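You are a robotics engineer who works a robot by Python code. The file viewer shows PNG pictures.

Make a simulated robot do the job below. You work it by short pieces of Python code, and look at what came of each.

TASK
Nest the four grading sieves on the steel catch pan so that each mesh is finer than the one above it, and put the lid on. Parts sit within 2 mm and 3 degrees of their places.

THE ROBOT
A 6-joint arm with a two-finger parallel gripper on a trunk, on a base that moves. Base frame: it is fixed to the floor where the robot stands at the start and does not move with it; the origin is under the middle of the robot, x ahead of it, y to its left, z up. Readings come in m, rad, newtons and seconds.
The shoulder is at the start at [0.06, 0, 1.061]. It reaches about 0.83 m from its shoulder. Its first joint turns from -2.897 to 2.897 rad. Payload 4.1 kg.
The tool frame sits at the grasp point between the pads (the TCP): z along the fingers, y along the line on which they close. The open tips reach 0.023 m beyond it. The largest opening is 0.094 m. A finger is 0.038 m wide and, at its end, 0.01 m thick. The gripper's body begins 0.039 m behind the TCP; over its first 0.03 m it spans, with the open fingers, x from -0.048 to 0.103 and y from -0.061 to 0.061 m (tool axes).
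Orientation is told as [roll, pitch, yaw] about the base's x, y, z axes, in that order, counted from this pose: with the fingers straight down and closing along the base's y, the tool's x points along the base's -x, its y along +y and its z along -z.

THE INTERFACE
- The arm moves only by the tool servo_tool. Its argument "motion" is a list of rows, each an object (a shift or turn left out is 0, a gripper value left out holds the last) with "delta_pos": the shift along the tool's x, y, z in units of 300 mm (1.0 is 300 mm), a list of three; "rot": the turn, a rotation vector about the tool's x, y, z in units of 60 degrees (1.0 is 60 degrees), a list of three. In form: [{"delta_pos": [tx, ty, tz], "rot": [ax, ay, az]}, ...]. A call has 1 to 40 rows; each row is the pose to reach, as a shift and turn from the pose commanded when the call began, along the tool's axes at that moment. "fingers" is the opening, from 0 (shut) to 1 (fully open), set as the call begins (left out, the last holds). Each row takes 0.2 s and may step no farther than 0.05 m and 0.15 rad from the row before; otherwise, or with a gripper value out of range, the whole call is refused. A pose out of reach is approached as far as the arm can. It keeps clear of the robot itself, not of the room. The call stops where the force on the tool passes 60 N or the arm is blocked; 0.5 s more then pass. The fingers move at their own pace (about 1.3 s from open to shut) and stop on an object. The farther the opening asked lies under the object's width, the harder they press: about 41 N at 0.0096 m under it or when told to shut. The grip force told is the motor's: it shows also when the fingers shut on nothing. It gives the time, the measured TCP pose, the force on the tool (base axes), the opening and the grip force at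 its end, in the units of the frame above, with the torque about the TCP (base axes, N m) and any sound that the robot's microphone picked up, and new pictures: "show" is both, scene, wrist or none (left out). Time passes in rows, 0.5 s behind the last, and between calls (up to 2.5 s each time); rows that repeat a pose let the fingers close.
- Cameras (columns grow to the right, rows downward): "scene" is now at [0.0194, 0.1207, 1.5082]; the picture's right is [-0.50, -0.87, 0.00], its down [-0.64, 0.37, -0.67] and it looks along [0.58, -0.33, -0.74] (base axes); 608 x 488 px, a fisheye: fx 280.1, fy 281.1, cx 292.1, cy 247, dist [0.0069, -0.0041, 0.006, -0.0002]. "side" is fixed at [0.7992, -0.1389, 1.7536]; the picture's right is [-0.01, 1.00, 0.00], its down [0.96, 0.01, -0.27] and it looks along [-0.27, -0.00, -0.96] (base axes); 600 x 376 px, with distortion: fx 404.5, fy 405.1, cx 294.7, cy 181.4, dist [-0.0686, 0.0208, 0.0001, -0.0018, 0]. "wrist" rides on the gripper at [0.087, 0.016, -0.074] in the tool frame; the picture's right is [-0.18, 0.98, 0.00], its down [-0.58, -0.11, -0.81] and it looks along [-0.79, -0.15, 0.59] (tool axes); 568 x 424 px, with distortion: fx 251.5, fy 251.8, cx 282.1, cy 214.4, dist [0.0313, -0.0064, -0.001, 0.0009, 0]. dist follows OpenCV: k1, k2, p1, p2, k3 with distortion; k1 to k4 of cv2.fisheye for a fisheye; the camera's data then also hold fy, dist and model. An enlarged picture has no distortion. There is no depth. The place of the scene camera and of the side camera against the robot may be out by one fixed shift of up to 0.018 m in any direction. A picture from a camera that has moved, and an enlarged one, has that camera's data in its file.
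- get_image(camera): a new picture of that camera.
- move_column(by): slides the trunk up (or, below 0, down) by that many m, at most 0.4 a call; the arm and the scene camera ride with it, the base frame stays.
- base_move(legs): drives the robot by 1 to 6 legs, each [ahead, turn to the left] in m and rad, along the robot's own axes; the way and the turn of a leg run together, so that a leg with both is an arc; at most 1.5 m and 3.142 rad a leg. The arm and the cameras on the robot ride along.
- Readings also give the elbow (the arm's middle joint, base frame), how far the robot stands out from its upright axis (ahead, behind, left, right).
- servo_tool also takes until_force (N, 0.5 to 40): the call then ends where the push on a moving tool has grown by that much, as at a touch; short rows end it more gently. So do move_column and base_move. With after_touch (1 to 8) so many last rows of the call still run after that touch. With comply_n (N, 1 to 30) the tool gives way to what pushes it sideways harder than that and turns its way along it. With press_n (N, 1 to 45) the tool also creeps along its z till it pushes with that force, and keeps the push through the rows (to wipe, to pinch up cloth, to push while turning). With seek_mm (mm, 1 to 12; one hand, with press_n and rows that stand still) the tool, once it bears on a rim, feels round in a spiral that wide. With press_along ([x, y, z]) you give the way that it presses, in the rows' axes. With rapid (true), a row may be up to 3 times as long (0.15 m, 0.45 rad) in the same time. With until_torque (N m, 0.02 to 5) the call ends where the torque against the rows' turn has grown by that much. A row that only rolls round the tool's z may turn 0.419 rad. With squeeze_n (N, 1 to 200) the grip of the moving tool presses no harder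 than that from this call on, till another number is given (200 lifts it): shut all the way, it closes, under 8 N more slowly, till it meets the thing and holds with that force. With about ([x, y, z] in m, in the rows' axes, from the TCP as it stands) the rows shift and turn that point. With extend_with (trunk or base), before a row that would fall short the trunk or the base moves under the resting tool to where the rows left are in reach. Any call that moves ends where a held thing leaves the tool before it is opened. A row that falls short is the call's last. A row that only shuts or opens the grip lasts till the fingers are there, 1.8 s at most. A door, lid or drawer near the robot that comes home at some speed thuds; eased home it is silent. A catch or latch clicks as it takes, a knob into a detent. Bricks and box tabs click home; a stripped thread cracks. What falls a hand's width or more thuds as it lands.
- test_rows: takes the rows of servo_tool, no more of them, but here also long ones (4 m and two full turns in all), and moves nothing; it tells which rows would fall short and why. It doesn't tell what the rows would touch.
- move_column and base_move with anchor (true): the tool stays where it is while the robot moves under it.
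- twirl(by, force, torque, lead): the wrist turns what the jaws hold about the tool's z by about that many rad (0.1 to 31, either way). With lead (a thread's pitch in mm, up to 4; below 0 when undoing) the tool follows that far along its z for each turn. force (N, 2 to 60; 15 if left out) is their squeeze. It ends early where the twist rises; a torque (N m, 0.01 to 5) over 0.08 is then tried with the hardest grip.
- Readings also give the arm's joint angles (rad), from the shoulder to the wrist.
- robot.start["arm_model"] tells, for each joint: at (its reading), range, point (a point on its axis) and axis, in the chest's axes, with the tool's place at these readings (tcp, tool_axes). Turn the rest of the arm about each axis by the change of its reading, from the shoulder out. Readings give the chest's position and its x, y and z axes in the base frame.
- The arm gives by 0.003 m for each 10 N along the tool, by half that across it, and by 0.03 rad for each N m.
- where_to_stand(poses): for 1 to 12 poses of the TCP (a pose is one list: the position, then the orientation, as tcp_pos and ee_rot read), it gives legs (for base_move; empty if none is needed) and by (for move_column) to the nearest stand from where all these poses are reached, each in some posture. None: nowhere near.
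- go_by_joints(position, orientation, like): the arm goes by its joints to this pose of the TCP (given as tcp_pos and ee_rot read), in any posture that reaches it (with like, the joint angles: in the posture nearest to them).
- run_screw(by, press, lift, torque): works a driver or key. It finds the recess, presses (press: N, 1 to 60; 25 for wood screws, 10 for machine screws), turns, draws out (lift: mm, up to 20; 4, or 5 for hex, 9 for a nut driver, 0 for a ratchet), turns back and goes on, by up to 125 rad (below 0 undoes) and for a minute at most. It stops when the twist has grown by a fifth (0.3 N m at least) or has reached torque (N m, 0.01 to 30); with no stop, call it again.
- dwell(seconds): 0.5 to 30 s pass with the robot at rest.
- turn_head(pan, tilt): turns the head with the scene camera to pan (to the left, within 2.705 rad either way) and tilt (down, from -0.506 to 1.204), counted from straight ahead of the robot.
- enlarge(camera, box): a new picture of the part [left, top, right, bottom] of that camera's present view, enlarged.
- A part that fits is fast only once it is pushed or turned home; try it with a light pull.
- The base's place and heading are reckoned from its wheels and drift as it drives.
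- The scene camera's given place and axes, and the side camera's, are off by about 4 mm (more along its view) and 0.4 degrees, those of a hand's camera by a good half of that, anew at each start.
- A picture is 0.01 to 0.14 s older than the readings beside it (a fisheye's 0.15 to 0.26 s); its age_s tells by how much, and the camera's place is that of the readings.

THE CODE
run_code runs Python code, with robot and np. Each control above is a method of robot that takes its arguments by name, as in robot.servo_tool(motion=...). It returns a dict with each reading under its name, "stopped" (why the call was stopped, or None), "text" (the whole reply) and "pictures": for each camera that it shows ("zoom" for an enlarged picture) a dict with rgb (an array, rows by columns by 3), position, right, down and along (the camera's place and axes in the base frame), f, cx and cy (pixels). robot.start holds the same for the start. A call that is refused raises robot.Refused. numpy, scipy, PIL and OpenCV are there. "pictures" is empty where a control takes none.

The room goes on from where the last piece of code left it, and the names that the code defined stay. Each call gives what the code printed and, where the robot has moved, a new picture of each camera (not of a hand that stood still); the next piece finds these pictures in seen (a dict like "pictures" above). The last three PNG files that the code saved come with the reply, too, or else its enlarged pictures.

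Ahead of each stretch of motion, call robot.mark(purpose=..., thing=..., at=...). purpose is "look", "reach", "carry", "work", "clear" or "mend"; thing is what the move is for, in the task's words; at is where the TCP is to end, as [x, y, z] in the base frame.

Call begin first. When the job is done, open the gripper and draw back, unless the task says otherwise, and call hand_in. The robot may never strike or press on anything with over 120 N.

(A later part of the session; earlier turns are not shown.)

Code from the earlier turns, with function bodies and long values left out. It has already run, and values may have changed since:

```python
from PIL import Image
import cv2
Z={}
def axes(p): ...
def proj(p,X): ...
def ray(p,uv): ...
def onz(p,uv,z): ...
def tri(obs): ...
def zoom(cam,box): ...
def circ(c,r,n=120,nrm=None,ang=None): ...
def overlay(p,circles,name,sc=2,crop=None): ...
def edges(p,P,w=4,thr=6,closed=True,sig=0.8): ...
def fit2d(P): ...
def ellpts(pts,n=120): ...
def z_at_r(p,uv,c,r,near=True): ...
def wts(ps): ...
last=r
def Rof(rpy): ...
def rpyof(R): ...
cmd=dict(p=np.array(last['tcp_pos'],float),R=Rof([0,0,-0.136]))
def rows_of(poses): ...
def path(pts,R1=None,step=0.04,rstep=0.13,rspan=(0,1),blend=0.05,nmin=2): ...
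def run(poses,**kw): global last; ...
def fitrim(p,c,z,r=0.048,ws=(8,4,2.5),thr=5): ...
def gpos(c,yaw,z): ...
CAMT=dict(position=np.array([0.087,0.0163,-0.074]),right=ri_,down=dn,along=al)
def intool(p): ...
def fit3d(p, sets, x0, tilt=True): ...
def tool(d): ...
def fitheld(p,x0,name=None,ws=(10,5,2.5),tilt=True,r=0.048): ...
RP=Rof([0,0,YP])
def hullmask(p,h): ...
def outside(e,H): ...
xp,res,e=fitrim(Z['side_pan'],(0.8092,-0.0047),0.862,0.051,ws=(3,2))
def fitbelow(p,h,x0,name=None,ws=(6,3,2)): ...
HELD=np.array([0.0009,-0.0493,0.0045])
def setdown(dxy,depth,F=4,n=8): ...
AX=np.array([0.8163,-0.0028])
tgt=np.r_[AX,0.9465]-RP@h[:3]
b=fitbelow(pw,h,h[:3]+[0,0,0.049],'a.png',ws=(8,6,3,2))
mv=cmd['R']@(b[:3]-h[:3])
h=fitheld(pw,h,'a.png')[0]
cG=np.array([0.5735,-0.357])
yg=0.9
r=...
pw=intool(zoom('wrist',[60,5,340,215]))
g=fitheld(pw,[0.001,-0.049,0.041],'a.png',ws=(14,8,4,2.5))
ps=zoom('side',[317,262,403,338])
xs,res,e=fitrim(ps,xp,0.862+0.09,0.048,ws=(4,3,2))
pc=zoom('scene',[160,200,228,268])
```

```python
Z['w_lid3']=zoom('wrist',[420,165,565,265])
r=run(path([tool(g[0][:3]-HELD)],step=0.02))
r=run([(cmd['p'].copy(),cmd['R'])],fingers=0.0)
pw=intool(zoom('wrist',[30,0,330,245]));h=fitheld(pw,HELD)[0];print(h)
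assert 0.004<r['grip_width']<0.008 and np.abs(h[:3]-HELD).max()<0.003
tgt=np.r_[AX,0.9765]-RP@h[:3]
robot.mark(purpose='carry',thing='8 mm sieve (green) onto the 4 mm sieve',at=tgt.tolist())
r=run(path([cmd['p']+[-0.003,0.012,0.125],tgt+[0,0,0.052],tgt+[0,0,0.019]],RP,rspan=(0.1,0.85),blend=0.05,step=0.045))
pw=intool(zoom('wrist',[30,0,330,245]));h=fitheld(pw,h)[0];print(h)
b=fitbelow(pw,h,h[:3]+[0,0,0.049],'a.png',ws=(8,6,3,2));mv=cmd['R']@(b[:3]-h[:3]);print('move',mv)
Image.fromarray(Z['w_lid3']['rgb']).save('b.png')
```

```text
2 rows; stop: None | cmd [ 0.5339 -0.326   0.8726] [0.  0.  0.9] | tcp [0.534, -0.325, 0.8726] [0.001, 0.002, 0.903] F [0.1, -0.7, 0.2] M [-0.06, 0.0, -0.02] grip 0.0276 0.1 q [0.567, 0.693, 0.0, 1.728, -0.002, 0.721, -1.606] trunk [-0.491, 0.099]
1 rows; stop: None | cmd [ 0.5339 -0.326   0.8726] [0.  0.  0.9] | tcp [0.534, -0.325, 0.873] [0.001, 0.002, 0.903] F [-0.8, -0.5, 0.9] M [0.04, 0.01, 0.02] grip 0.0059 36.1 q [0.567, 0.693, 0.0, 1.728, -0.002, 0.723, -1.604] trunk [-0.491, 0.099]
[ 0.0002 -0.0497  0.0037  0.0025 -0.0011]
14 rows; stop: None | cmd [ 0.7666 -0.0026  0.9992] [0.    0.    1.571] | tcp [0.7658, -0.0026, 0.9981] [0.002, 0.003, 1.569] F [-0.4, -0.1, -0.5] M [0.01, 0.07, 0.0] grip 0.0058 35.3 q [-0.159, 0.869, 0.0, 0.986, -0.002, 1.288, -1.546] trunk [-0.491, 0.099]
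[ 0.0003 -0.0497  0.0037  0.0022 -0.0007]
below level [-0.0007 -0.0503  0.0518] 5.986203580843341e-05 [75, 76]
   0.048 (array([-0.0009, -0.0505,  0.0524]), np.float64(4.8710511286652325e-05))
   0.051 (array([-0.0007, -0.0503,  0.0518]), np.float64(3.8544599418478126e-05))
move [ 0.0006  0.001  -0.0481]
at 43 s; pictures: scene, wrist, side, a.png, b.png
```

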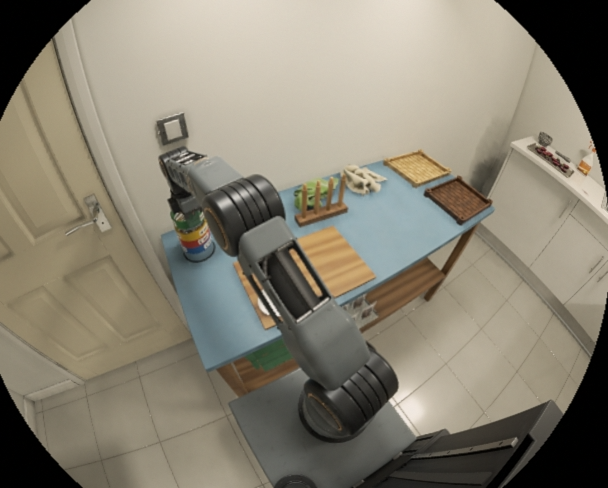

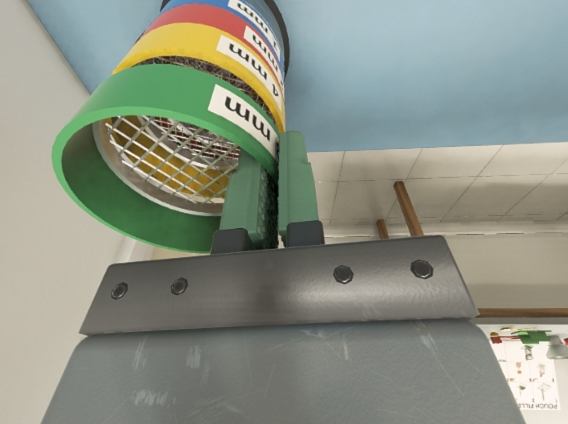

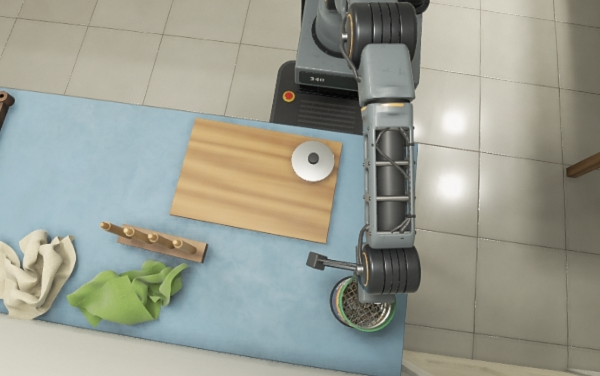

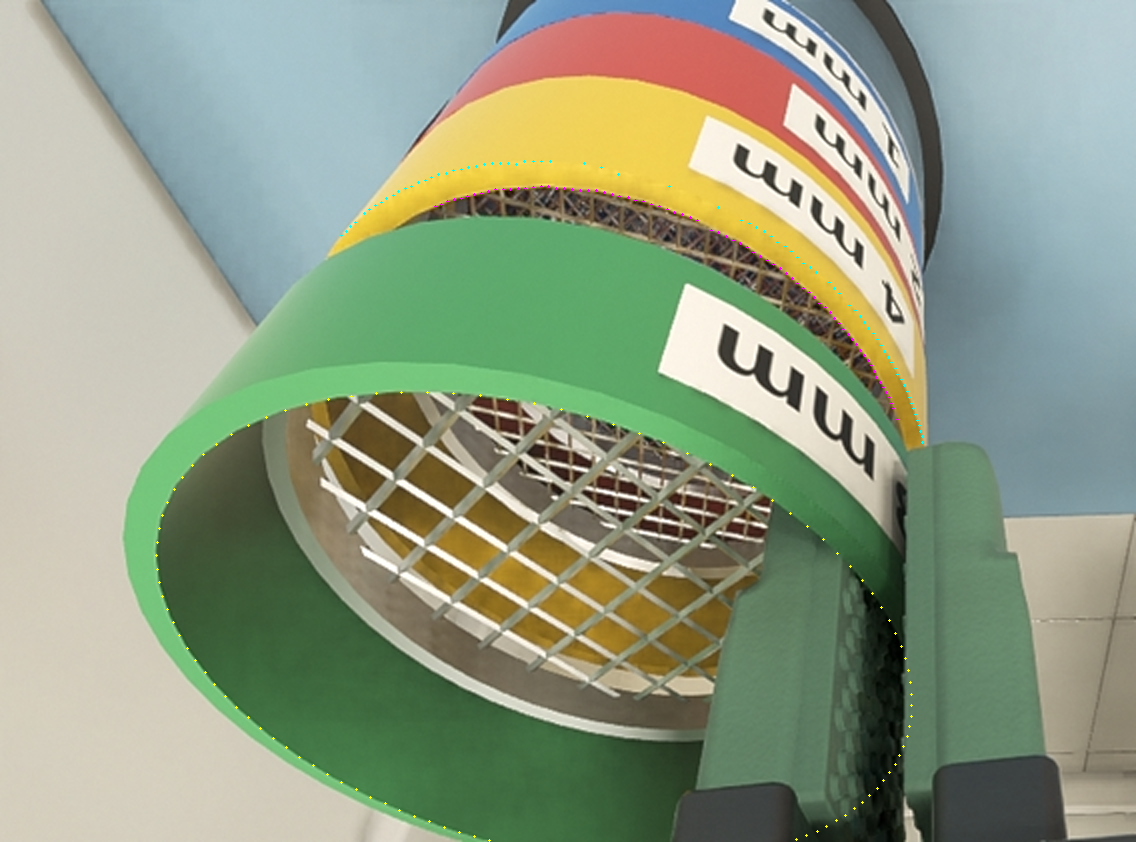

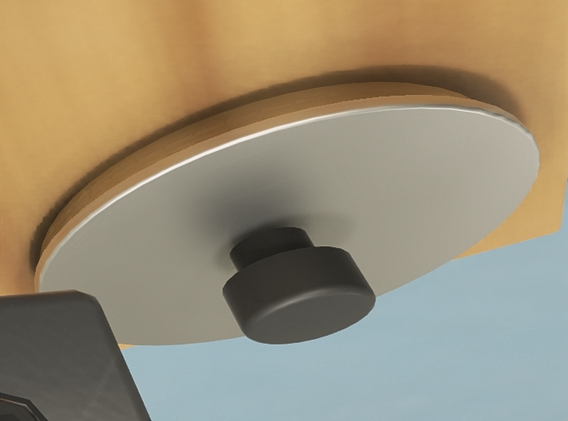

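```python
r=setdown((0.0005,0.0009),0.0183+0.002)
pw=intool(zoom('wrist',[30,0,330,245]));h=fitheld(pw,h,'a.png')[0];print(h)
pc=zoom('scene',[155,192,231,268]);Image.fromarray(pc['rgb']).save('b.png')
p=Z['w_lid2']
e=edges(p,ellpts([(100,64),(170,33),(260,22),(340,36),(395,85),(407,130),(385,205),(320,272),(240,312),(170,321)]),3)
print('lid disc',fit3d(p,[(e,0.051,0)],[0.495,-0.094,0.84],False))
L,_=fit3d(p,[(e,0.051,0)],[0.495,-0.094,0.84],False)
print('knob top',tri([(Z['w_lid'],(252,337)),(Z['w_lid2'],(211,259)),(Z['w_lid3'],(310,316))]))
overlay(p,[circ(L,0.051),circ(L+[0,0,0.024],0.0125,40),circ(L+[0,0,0.011],0.0125,40),circ(L,0.008,30),circ(L-[0,0,0.003],0.051)],'c.png')
```

```text
8 rows; stop: None | cmd [ 0.7671 -0.0017  0.9789] [0.    0.    1.571] | tcp [0.7665, -0.0004, 0.9792] [0.0, 0.003, 1.569] F [0.6, -1.2, 1.6] M [0.0, 0.02, -0.01] grip 0.0059 35.5 q [-0.162, 0.89, 0.0, 1.005, -0.002, 1.246, -1.543] trunk [-0.491, 0.099]
sank 0.018900000000000028
[-0.0002 -0.0507  0.0042  0.0004 -0.0076]
lid disc (array([ 0.4932, -0.0923,  0.8403]), np.float64(7.504738281548934e-05))
knob top (array([ 0.4931, -0.0932,  0.8607]), [np.float64(0.0006), np.float64(0.0002), np.float64(0.0004)])
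at 45 s; pictures: scene, wrist, side, a.png, b.png, c.png
```

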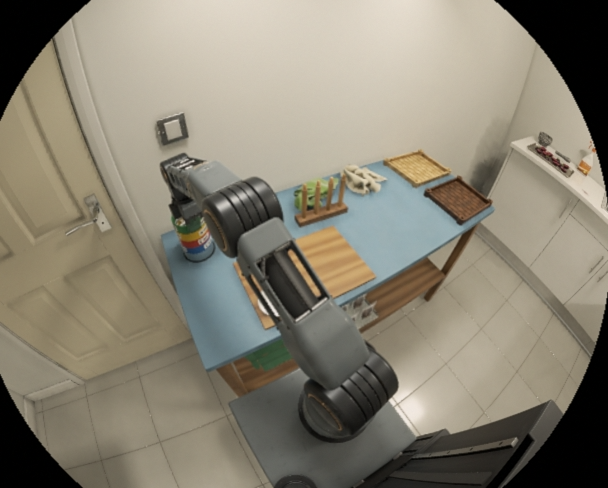

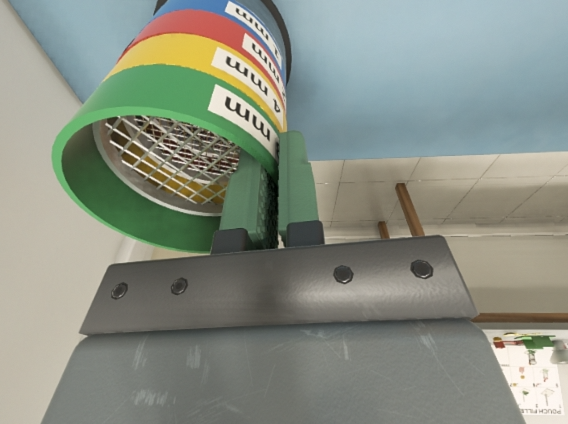

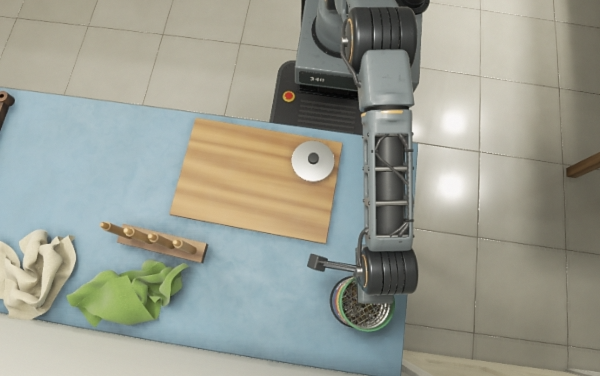

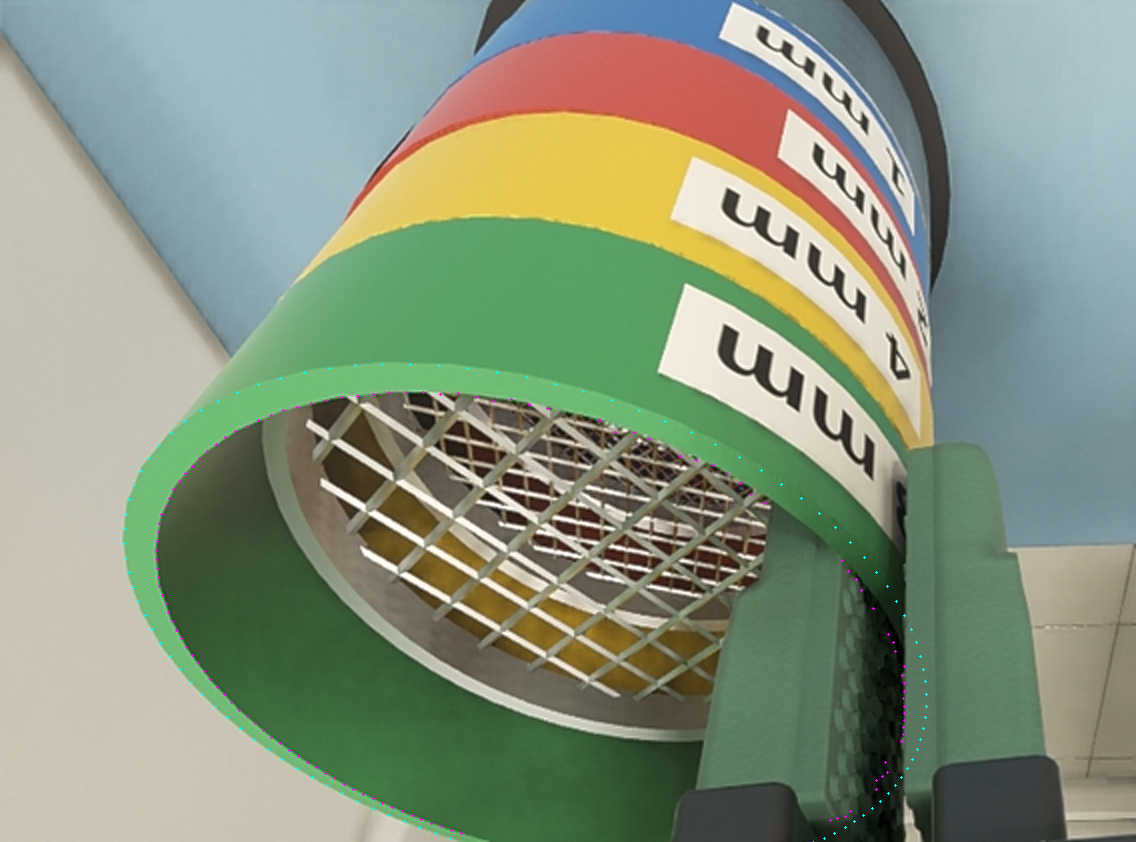

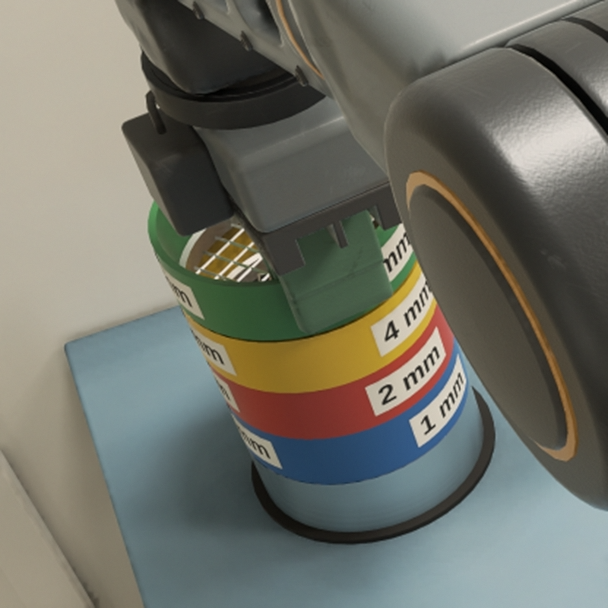

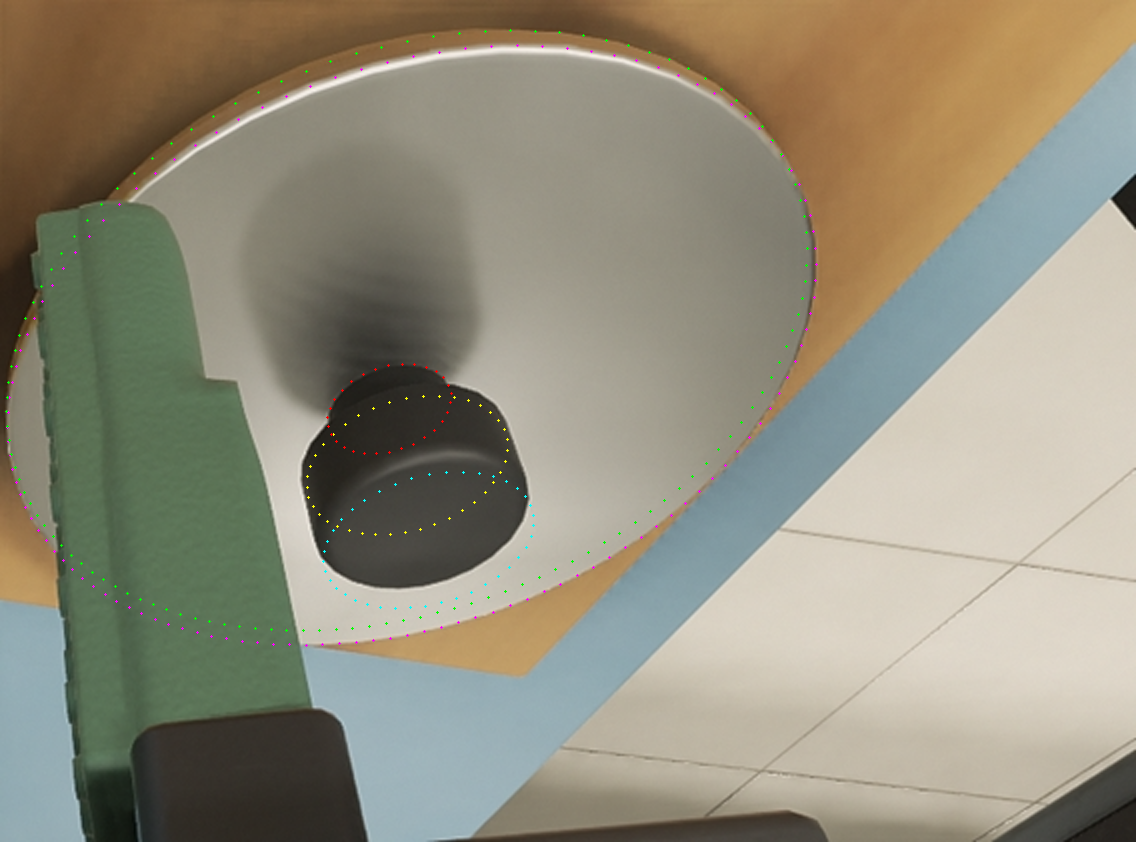

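```python
RL=Rof([0,-0.28,0]);print(RL)
cL=np.array([0.4935,-0.0932,0.8403])
gL=cL+[-0.003,0,0.031]
pl=path([cmd['p']+[0,0,0.055],gL+[0.0,0,0.10],gL+[0,0,0.038]],RL,rspan=(0.14,0.95),blend=0.025,step=0.045,rstep=0.14)
print(len(pl))
top=np.array([0.8133,-0.002,1.0095])
print(robot.test_rows(motion=rows_of(pl+[(gL,RL),(gL+[0,0,0.15],RL),(top+[0,0,0.05],RL),(top,RL),(top+[-0.03,0,0.07],RL)]))['text'])
for q,R in pl: print(q,rpyof(R))
```

```text
[[-0.9611  0.      0.2764]
 [ 0.      1.      0.    ]
 [-0.2764  0.     -0.9611]]
17
every row is in reach
[ 0.7671 -0.0017  0.9877] [0.    0.    1.571]
[ 0.7671 -0.0017  1.0053] [0.    0.    1.571]
[ 0.7583 -0.0047  1.0282] [0.    0.    1.571]
[ 0.7337 -0.0128  1.0263] [-0.0153 -0.0172  1.4556]
[ 0.7092 -0.0209  1.0208] [-0.0299 -0.0382  1.3276]
[ 0.6847 -0.029   1.0152] [-0.0417 -0.0609  1.1998]
[ 0.6602 -0.0371  1.0097] [-0.0505 -0.0849  1.0721]
[ 0.6357 -0.0452  1.0041] [-0.0561 -0.1098  0.9442]
[ 0.6112 -0.0533  0.9986] [-0.0586 -0.1353  0.8161]
[ 0.5867 -0.0614  0.9931] [-0.0577 -0.1608  0.6876]
[ 0.5622 -0.0695  0.9875] [-0.0535 -0.1861  0.5585]
[ 0.5377 -0.0776  0.982 ] [-0.046  -0.2105  0.4286]
[ 0.5132 -0.0857  0.9764] [-0.0353 -0.2339  0.2979]
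[ 0.4935 -0.0922  0.9616] [-0.0214 -0.2556  0.1662]
[ 0.4905 -0.0932  0.9357] [-0.0046 -0.2754  0.0334]
[ 0.4905 -0.0932  0.9181] [ 0.   -0.28 -0.  ]
[ 0.4905 -0.0932  0.9093] [ 0.   -0.28 -0.  ]
at 45 s; pictures: scene, wrist, side
```

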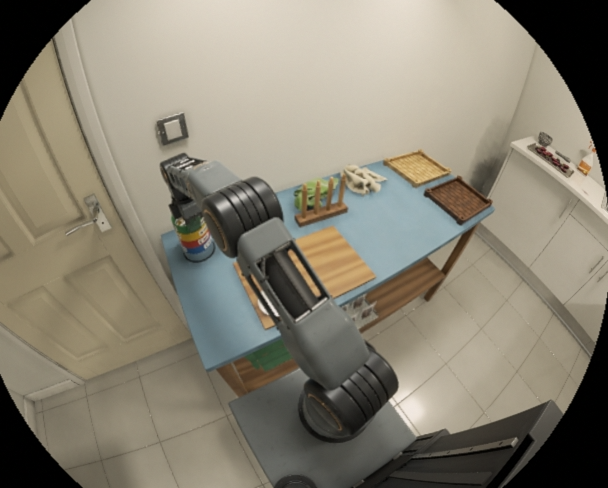

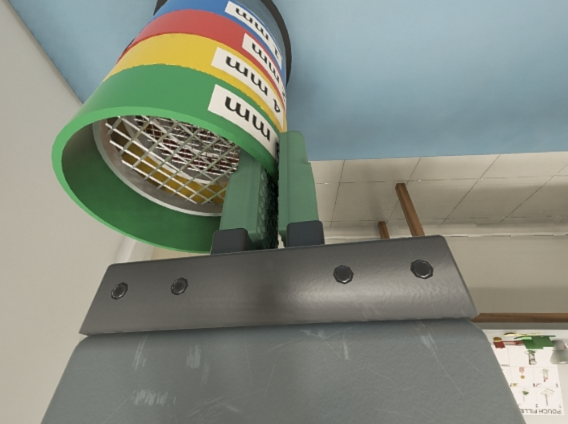

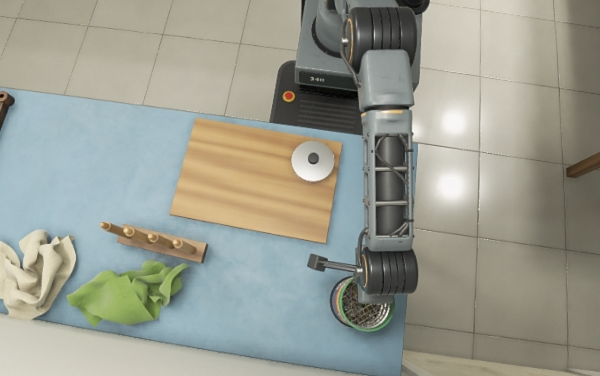

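```python
robot.mark(purpose='clear',thing='8 mm sieve (green)',at=cmd['p'].tolist())
r=run([(cmd['p'].copy(),cmd['R'])],fingers=0.3)
assert r['grip_width']>0.022
robot.mark(purpose='reach',thing='lid',at=gL.tolist())
r=run(pl,fingers=0.52)
def level(p):  # camera about the TCP, base axes
    R=Rof(last['ee_rot']);q=dict(p);q.update({k:R@v for k,v in CAMT.items()});return q
pw=level(zoom('wrist',[150,30,420,232]));g=fitheld(pw,cL-cmd['p'],'a.png',ws=(10,6,3),tilt=False,r=0.051);print(g,cL-cmd['p'])
ps=zoom('side',[317,262,407,342]);xs,res,e=fitrim(ps,xp,0.862+0.12,0.048,ws=(5,3,2));print('side',xs[:2]-xp[:2],xs,res,len(e));overlay(ps,[e],'c.png')
Z['s_greentop']=ps;xg=xs
pc=zoom('scene',[155,192,231,268]);Image.fromarray(pc['rgb']).save('b.png')
```

```text
1 rows; stop: None | cmd [ 0.7671 -0.0017  0.9789] [0.    0.    1.571] | tcp [0.7667, -0.0012, 0.9778] [0.0, 0.003, 1.569] F [1.3, -0.1, 0.1] M [0.03, 0.0, -0.01] grip 0.028 0.1 q [-0.162, 0.89, 0.0, 1.007, -0.002, 1.243, -1.541] trunk [-0.491, 0.099]
17 rows; stop: None | cmd [ 0.4905 -0.0932  0.9093] [ 0.   -0.28 -0.  ] | tcp [0.4896, -0.0924, 0.9084] [0.001, -0.278, 0.001] F [0.5, -0.4, -0.1] M [-0.01, 0.01, -0.02] grip 0.0491 0.2 q [0.138, 0.187, 0.0, 2.477, 0.344, 0.222, -0.6] trunk [-0.491, 0.099]
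(array([ 0.0032, -0.0022, -0.0687,  0.    ,  0.    ]), np.float64(6.480017751730321e-05), 121) [ 0.003  0.    -0.069]
side [0.0007 0.0001] [ 0.8099 -0.0046  0.0478] 5.0391702518338966e-05 113
at 49 s; pictures: scene, wrist, side, a.png, c.png, b.png
```

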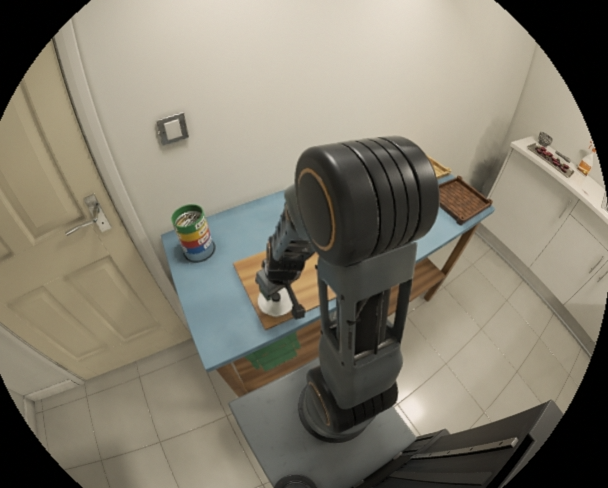

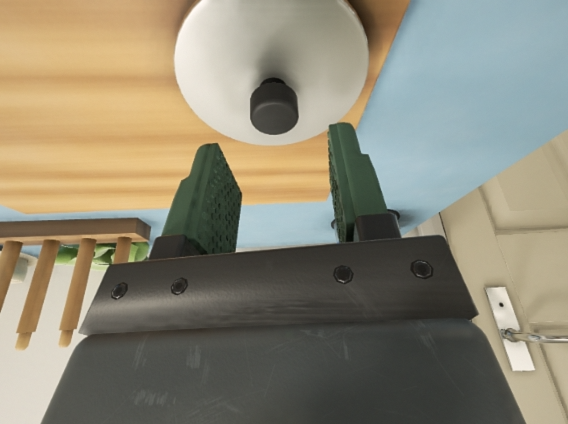

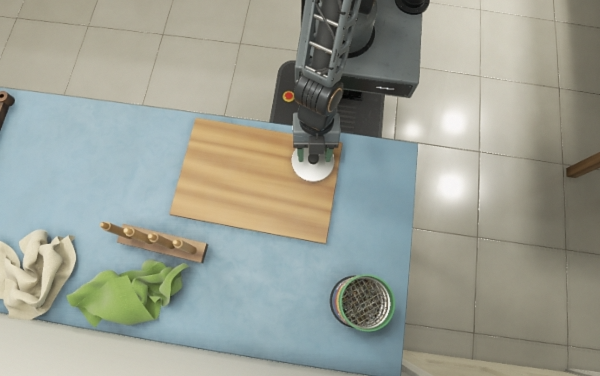

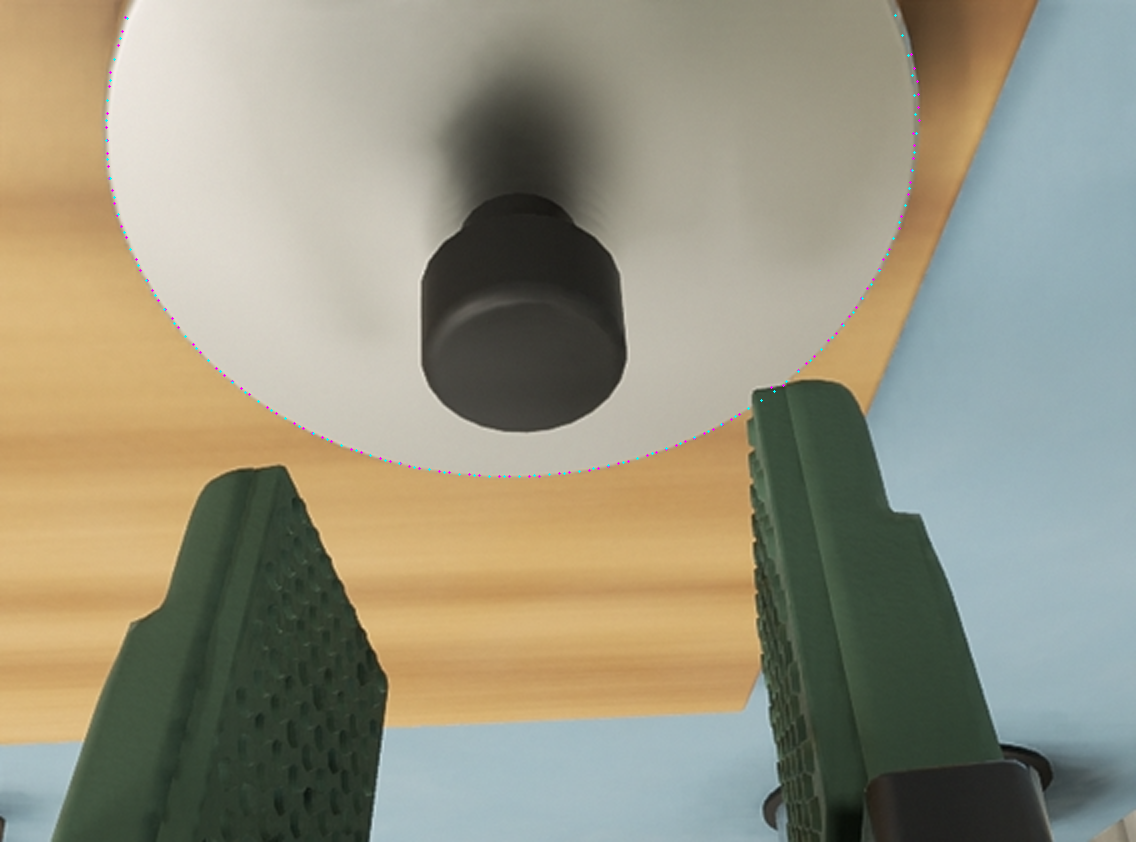

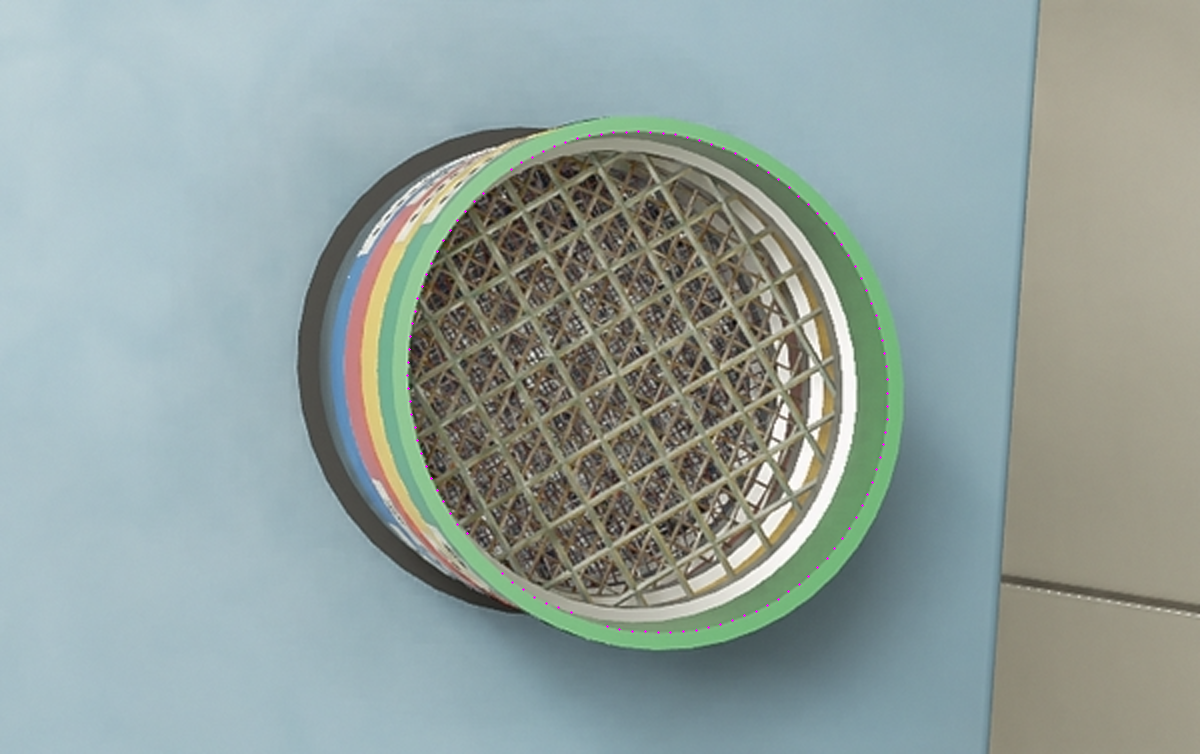

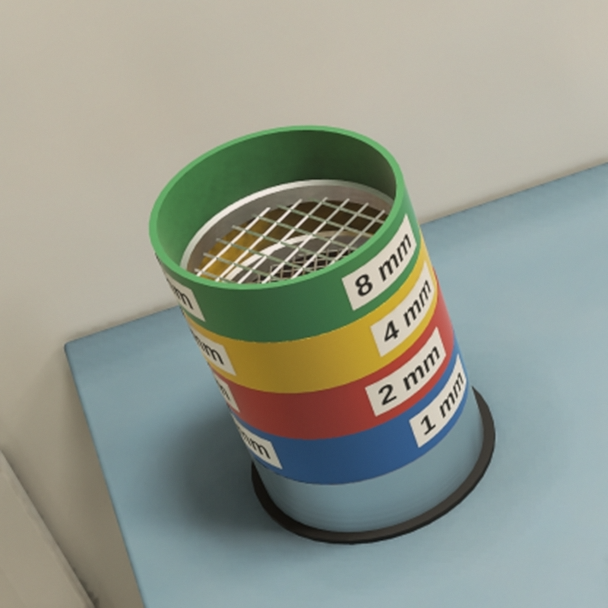

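```python
r=run(path([cmd['p']+[0.0005,-0.0012,-0.0377]],step=0.014))
r=run([(cmd['p'].copy(),cmd['R'])],fingers=0.0)
pw=level(zoom('wrist',[110,0,450,254]));g=fitheld(pw,[0.003,-0.001,-0.031],'a.png',ws=(10,6,3),tilt=False,r=0.051);print(g)
```

```text
4 rows; stop: None | cmd [ 0.491  -0.0944  0.8716] [ 0.   -0.28 -0.  ] | tcp [0.4908, -0.0926, 0.8711] [0.001, -0.278, 0.003] F [0.4, 0.4, -0.1] M [-0.02, 0.02, 0.0] grip 0.0491 0.2 q [0.14, 0.325, 0.0, 2.473, 0.787, 0.106, -1.051] trunk [-0.491, 0.099]
1 rows; stop: None | cmd [ 0.491  -0.0944  0.8716] [ 0.   -0.28 -0.  ] | tcp [0.4906, -0.0924, 0.8712] [0.001, -0.278, 0.003] F [0.8, 0.2, 0.6] M [0.0, 0.01, 0.01] grip 0.0245 30.8 q [0.14, 0.325, 0.0, 2.475, 0.785, 0.106, -1.051] trunk [-0.491, 0.099]
(array([ 0.002 , -0.0014, -0.0297,  0.    ,  0.    ]), np.float64(7.689138642939797e-05), 123)
at 52 s; pictures: scene, wrist, side, a.png
```

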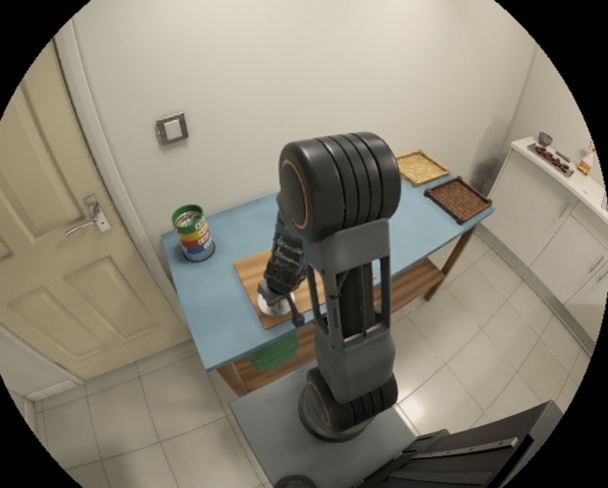

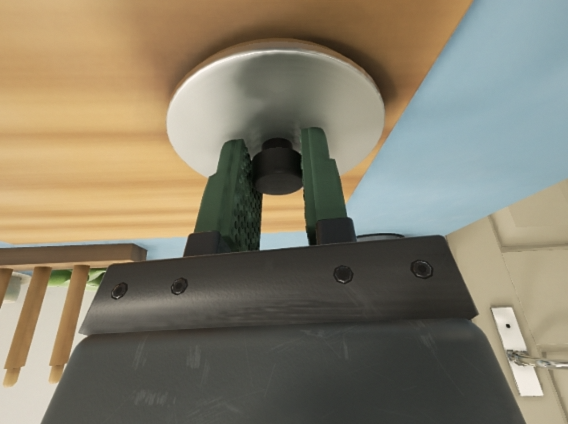

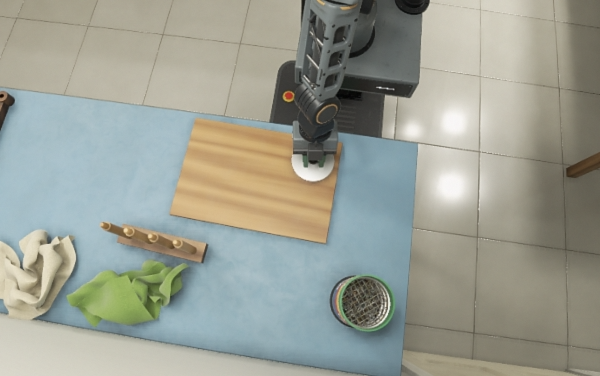

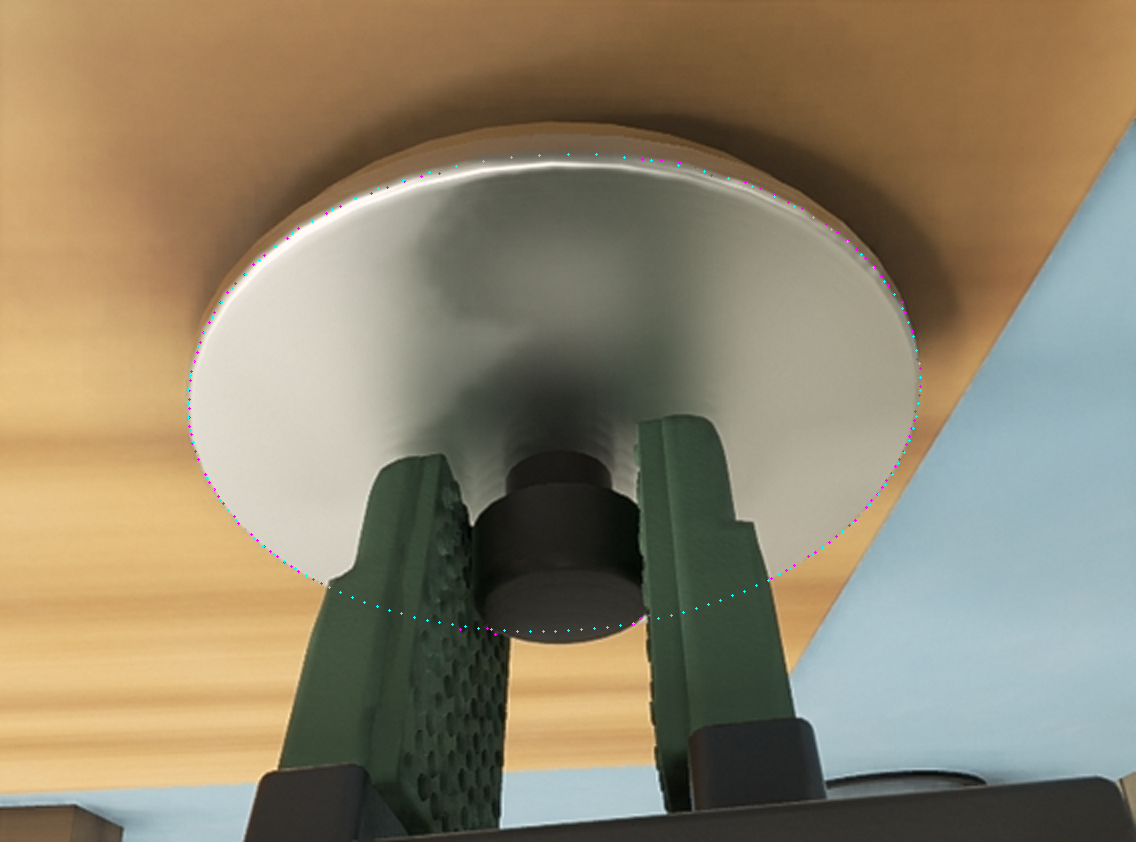

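```python
top=np.array([0.8142,-0.0018,1.009])
robot.mark(purpose='carry',thing='lid onto the 8 mm sieve',at=top.tolist())
r=run(path([cmd['p']+[0.005,0,0.15],top+[0,0,0.052],top+[0,0,0.021]],RL,blend=0.06,step=0.042))
pw=level(zoom('wrist',[110,0,450,254]));g=fitheld(pw,g[0],'a.png',ws=(5,3,2.5),tilt=False,r=0.051);print(g)
ps=zoom('side',[317,262,407,342]);Image.fromarray(ps['rgb']).resize((1200,754)).save('c.png')
pc=zoom('scene',[155,182,231,258]);Image.fromarray(pc['rgb']).save('b.png')
```

```text
14 rows; stop: None | cmd [ 0.8142 -0.0018  1.03  ] [-0.   -0.28  0.  ] | tcp [0.8137, -0.0007, 1.0299] [0.001, -0.278, 0.003] F [0.6, 0.0, -1.3] M [-0.02, 0.0, -0.02] grip 0.0243 30.6 q [-0.162, 0.848, 0.0, 0.949, -0.007, 1.066, 0.028] trunk [-0.491, 0.099]
(array([ 0.0021, -0.0014, -0.0297,  0.    ,  0.    ]), np.float64(9.554842040155817e-05), 94)
at 55 s; pictures: scene, wrist, side, a.png, c.png, b.png
```

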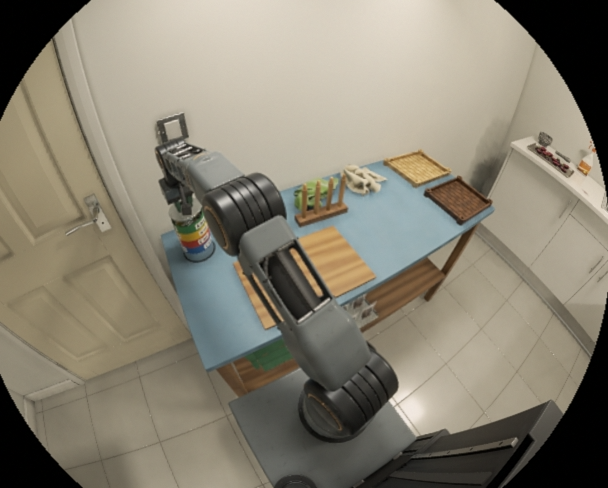

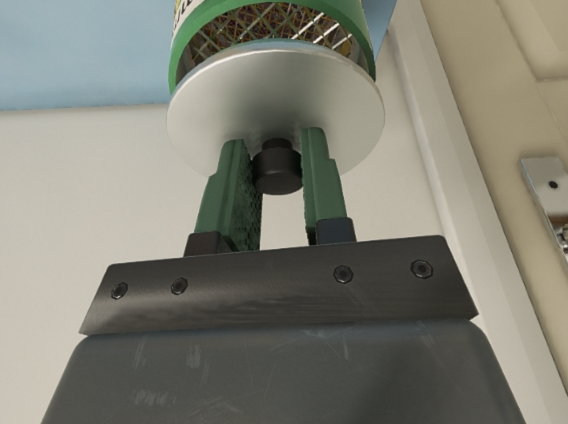

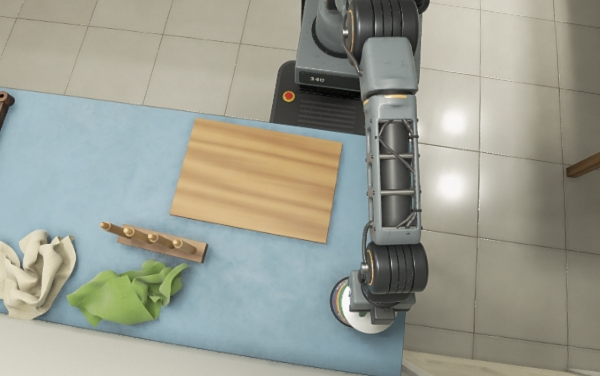

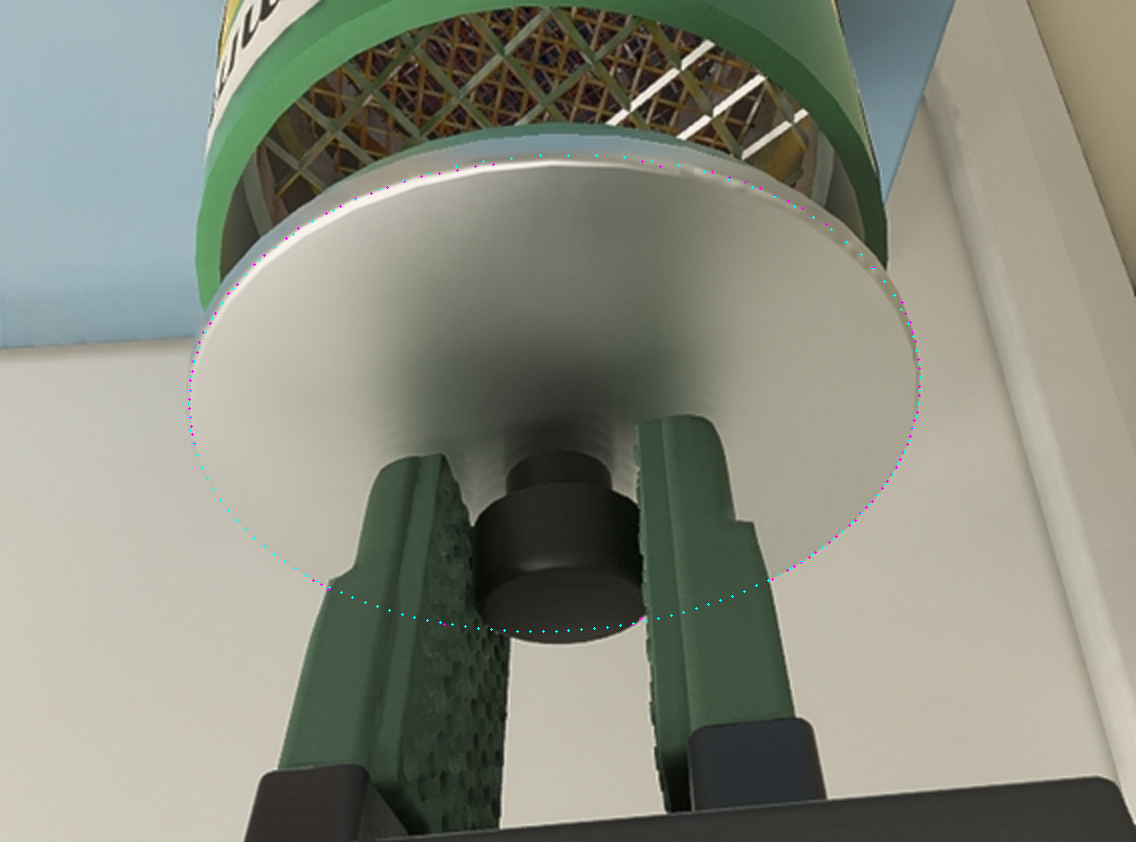

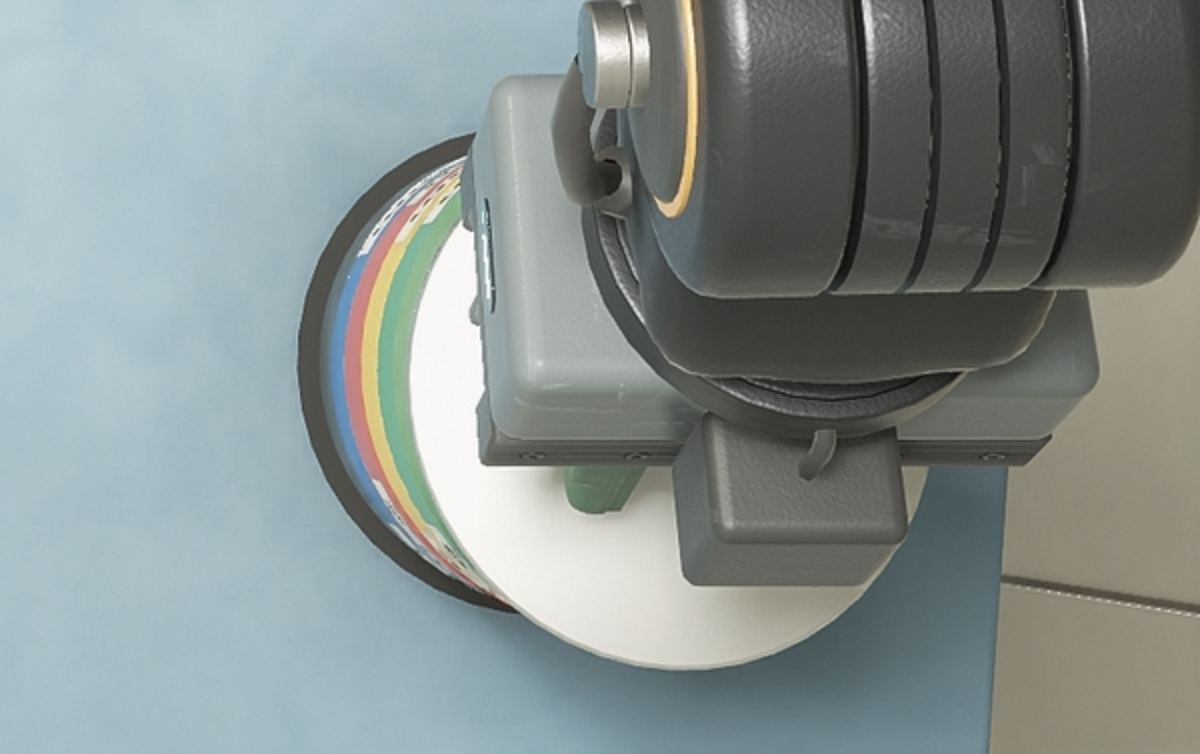

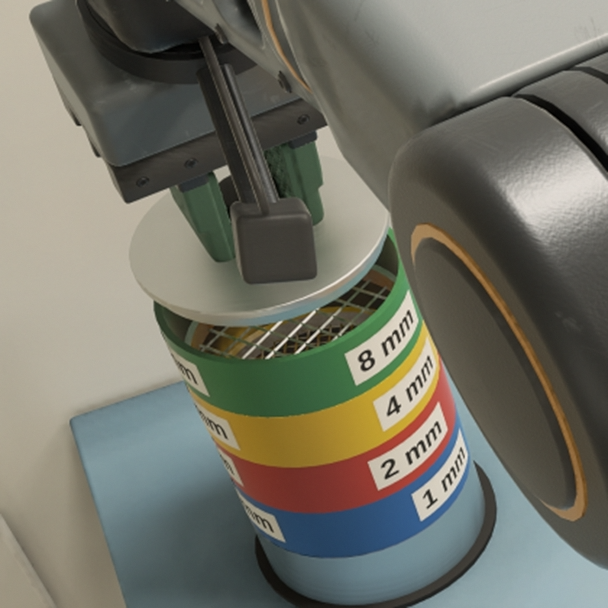

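```python
hl=g[0]
def hullmask(p,h):
    P=np.r_[proj(p,circ(h[:3],0.0525)),proj(p,circ(h[:3]-[0,0,0.005],0.0525))]
    return cv2.convexHull(P.astype(np.float32))
x0,_=fit3d(pw,[(np.array([(220,260),(240,180),(310,88),(420,25),(540,6),(650,20),(770,80),(850,180)])/2,0.048,0),(np.array([(196,255),(887,240)])/2,0.051,0)],hl[:3]-[0,0,0.024],False);print(x0)
b=fitbelow(pw,hl,x0,'a.png',ws=(3,2,1.5));mv=b[:3]-hl[:3];print('wrist move',mv)
xs,res,e=fitrim(ps,xg,0.982-mv[2],0.051,ws=(5,3,2));print('side move',xg[:2]-xs[:2],xs,res,len(e));overlay(ps,[e],'c.png')
```

```text
[ 0.0001 -0.0017 -0.0533]
below level [-0.0001 -0.0018 -0.0532] 4.636147848436842e-05 [100, 82]
   0.048 (array([ 0.    , -0.0018, -0.0532]), np.float64(2.5079861677681364e-05))
   0.051 (array([-0.0001, -0.0018, -0.0532]), np.float64(2.9877295730867948e-05))
wrist move [-0.0021 -0.0004 -0.0235]
side move [-0.0018 -0.0005] [ 0.8117 -0.004   0.0508] 9.919549582620632e-05 74
at 55 s; pictures: a.png, c.png
```

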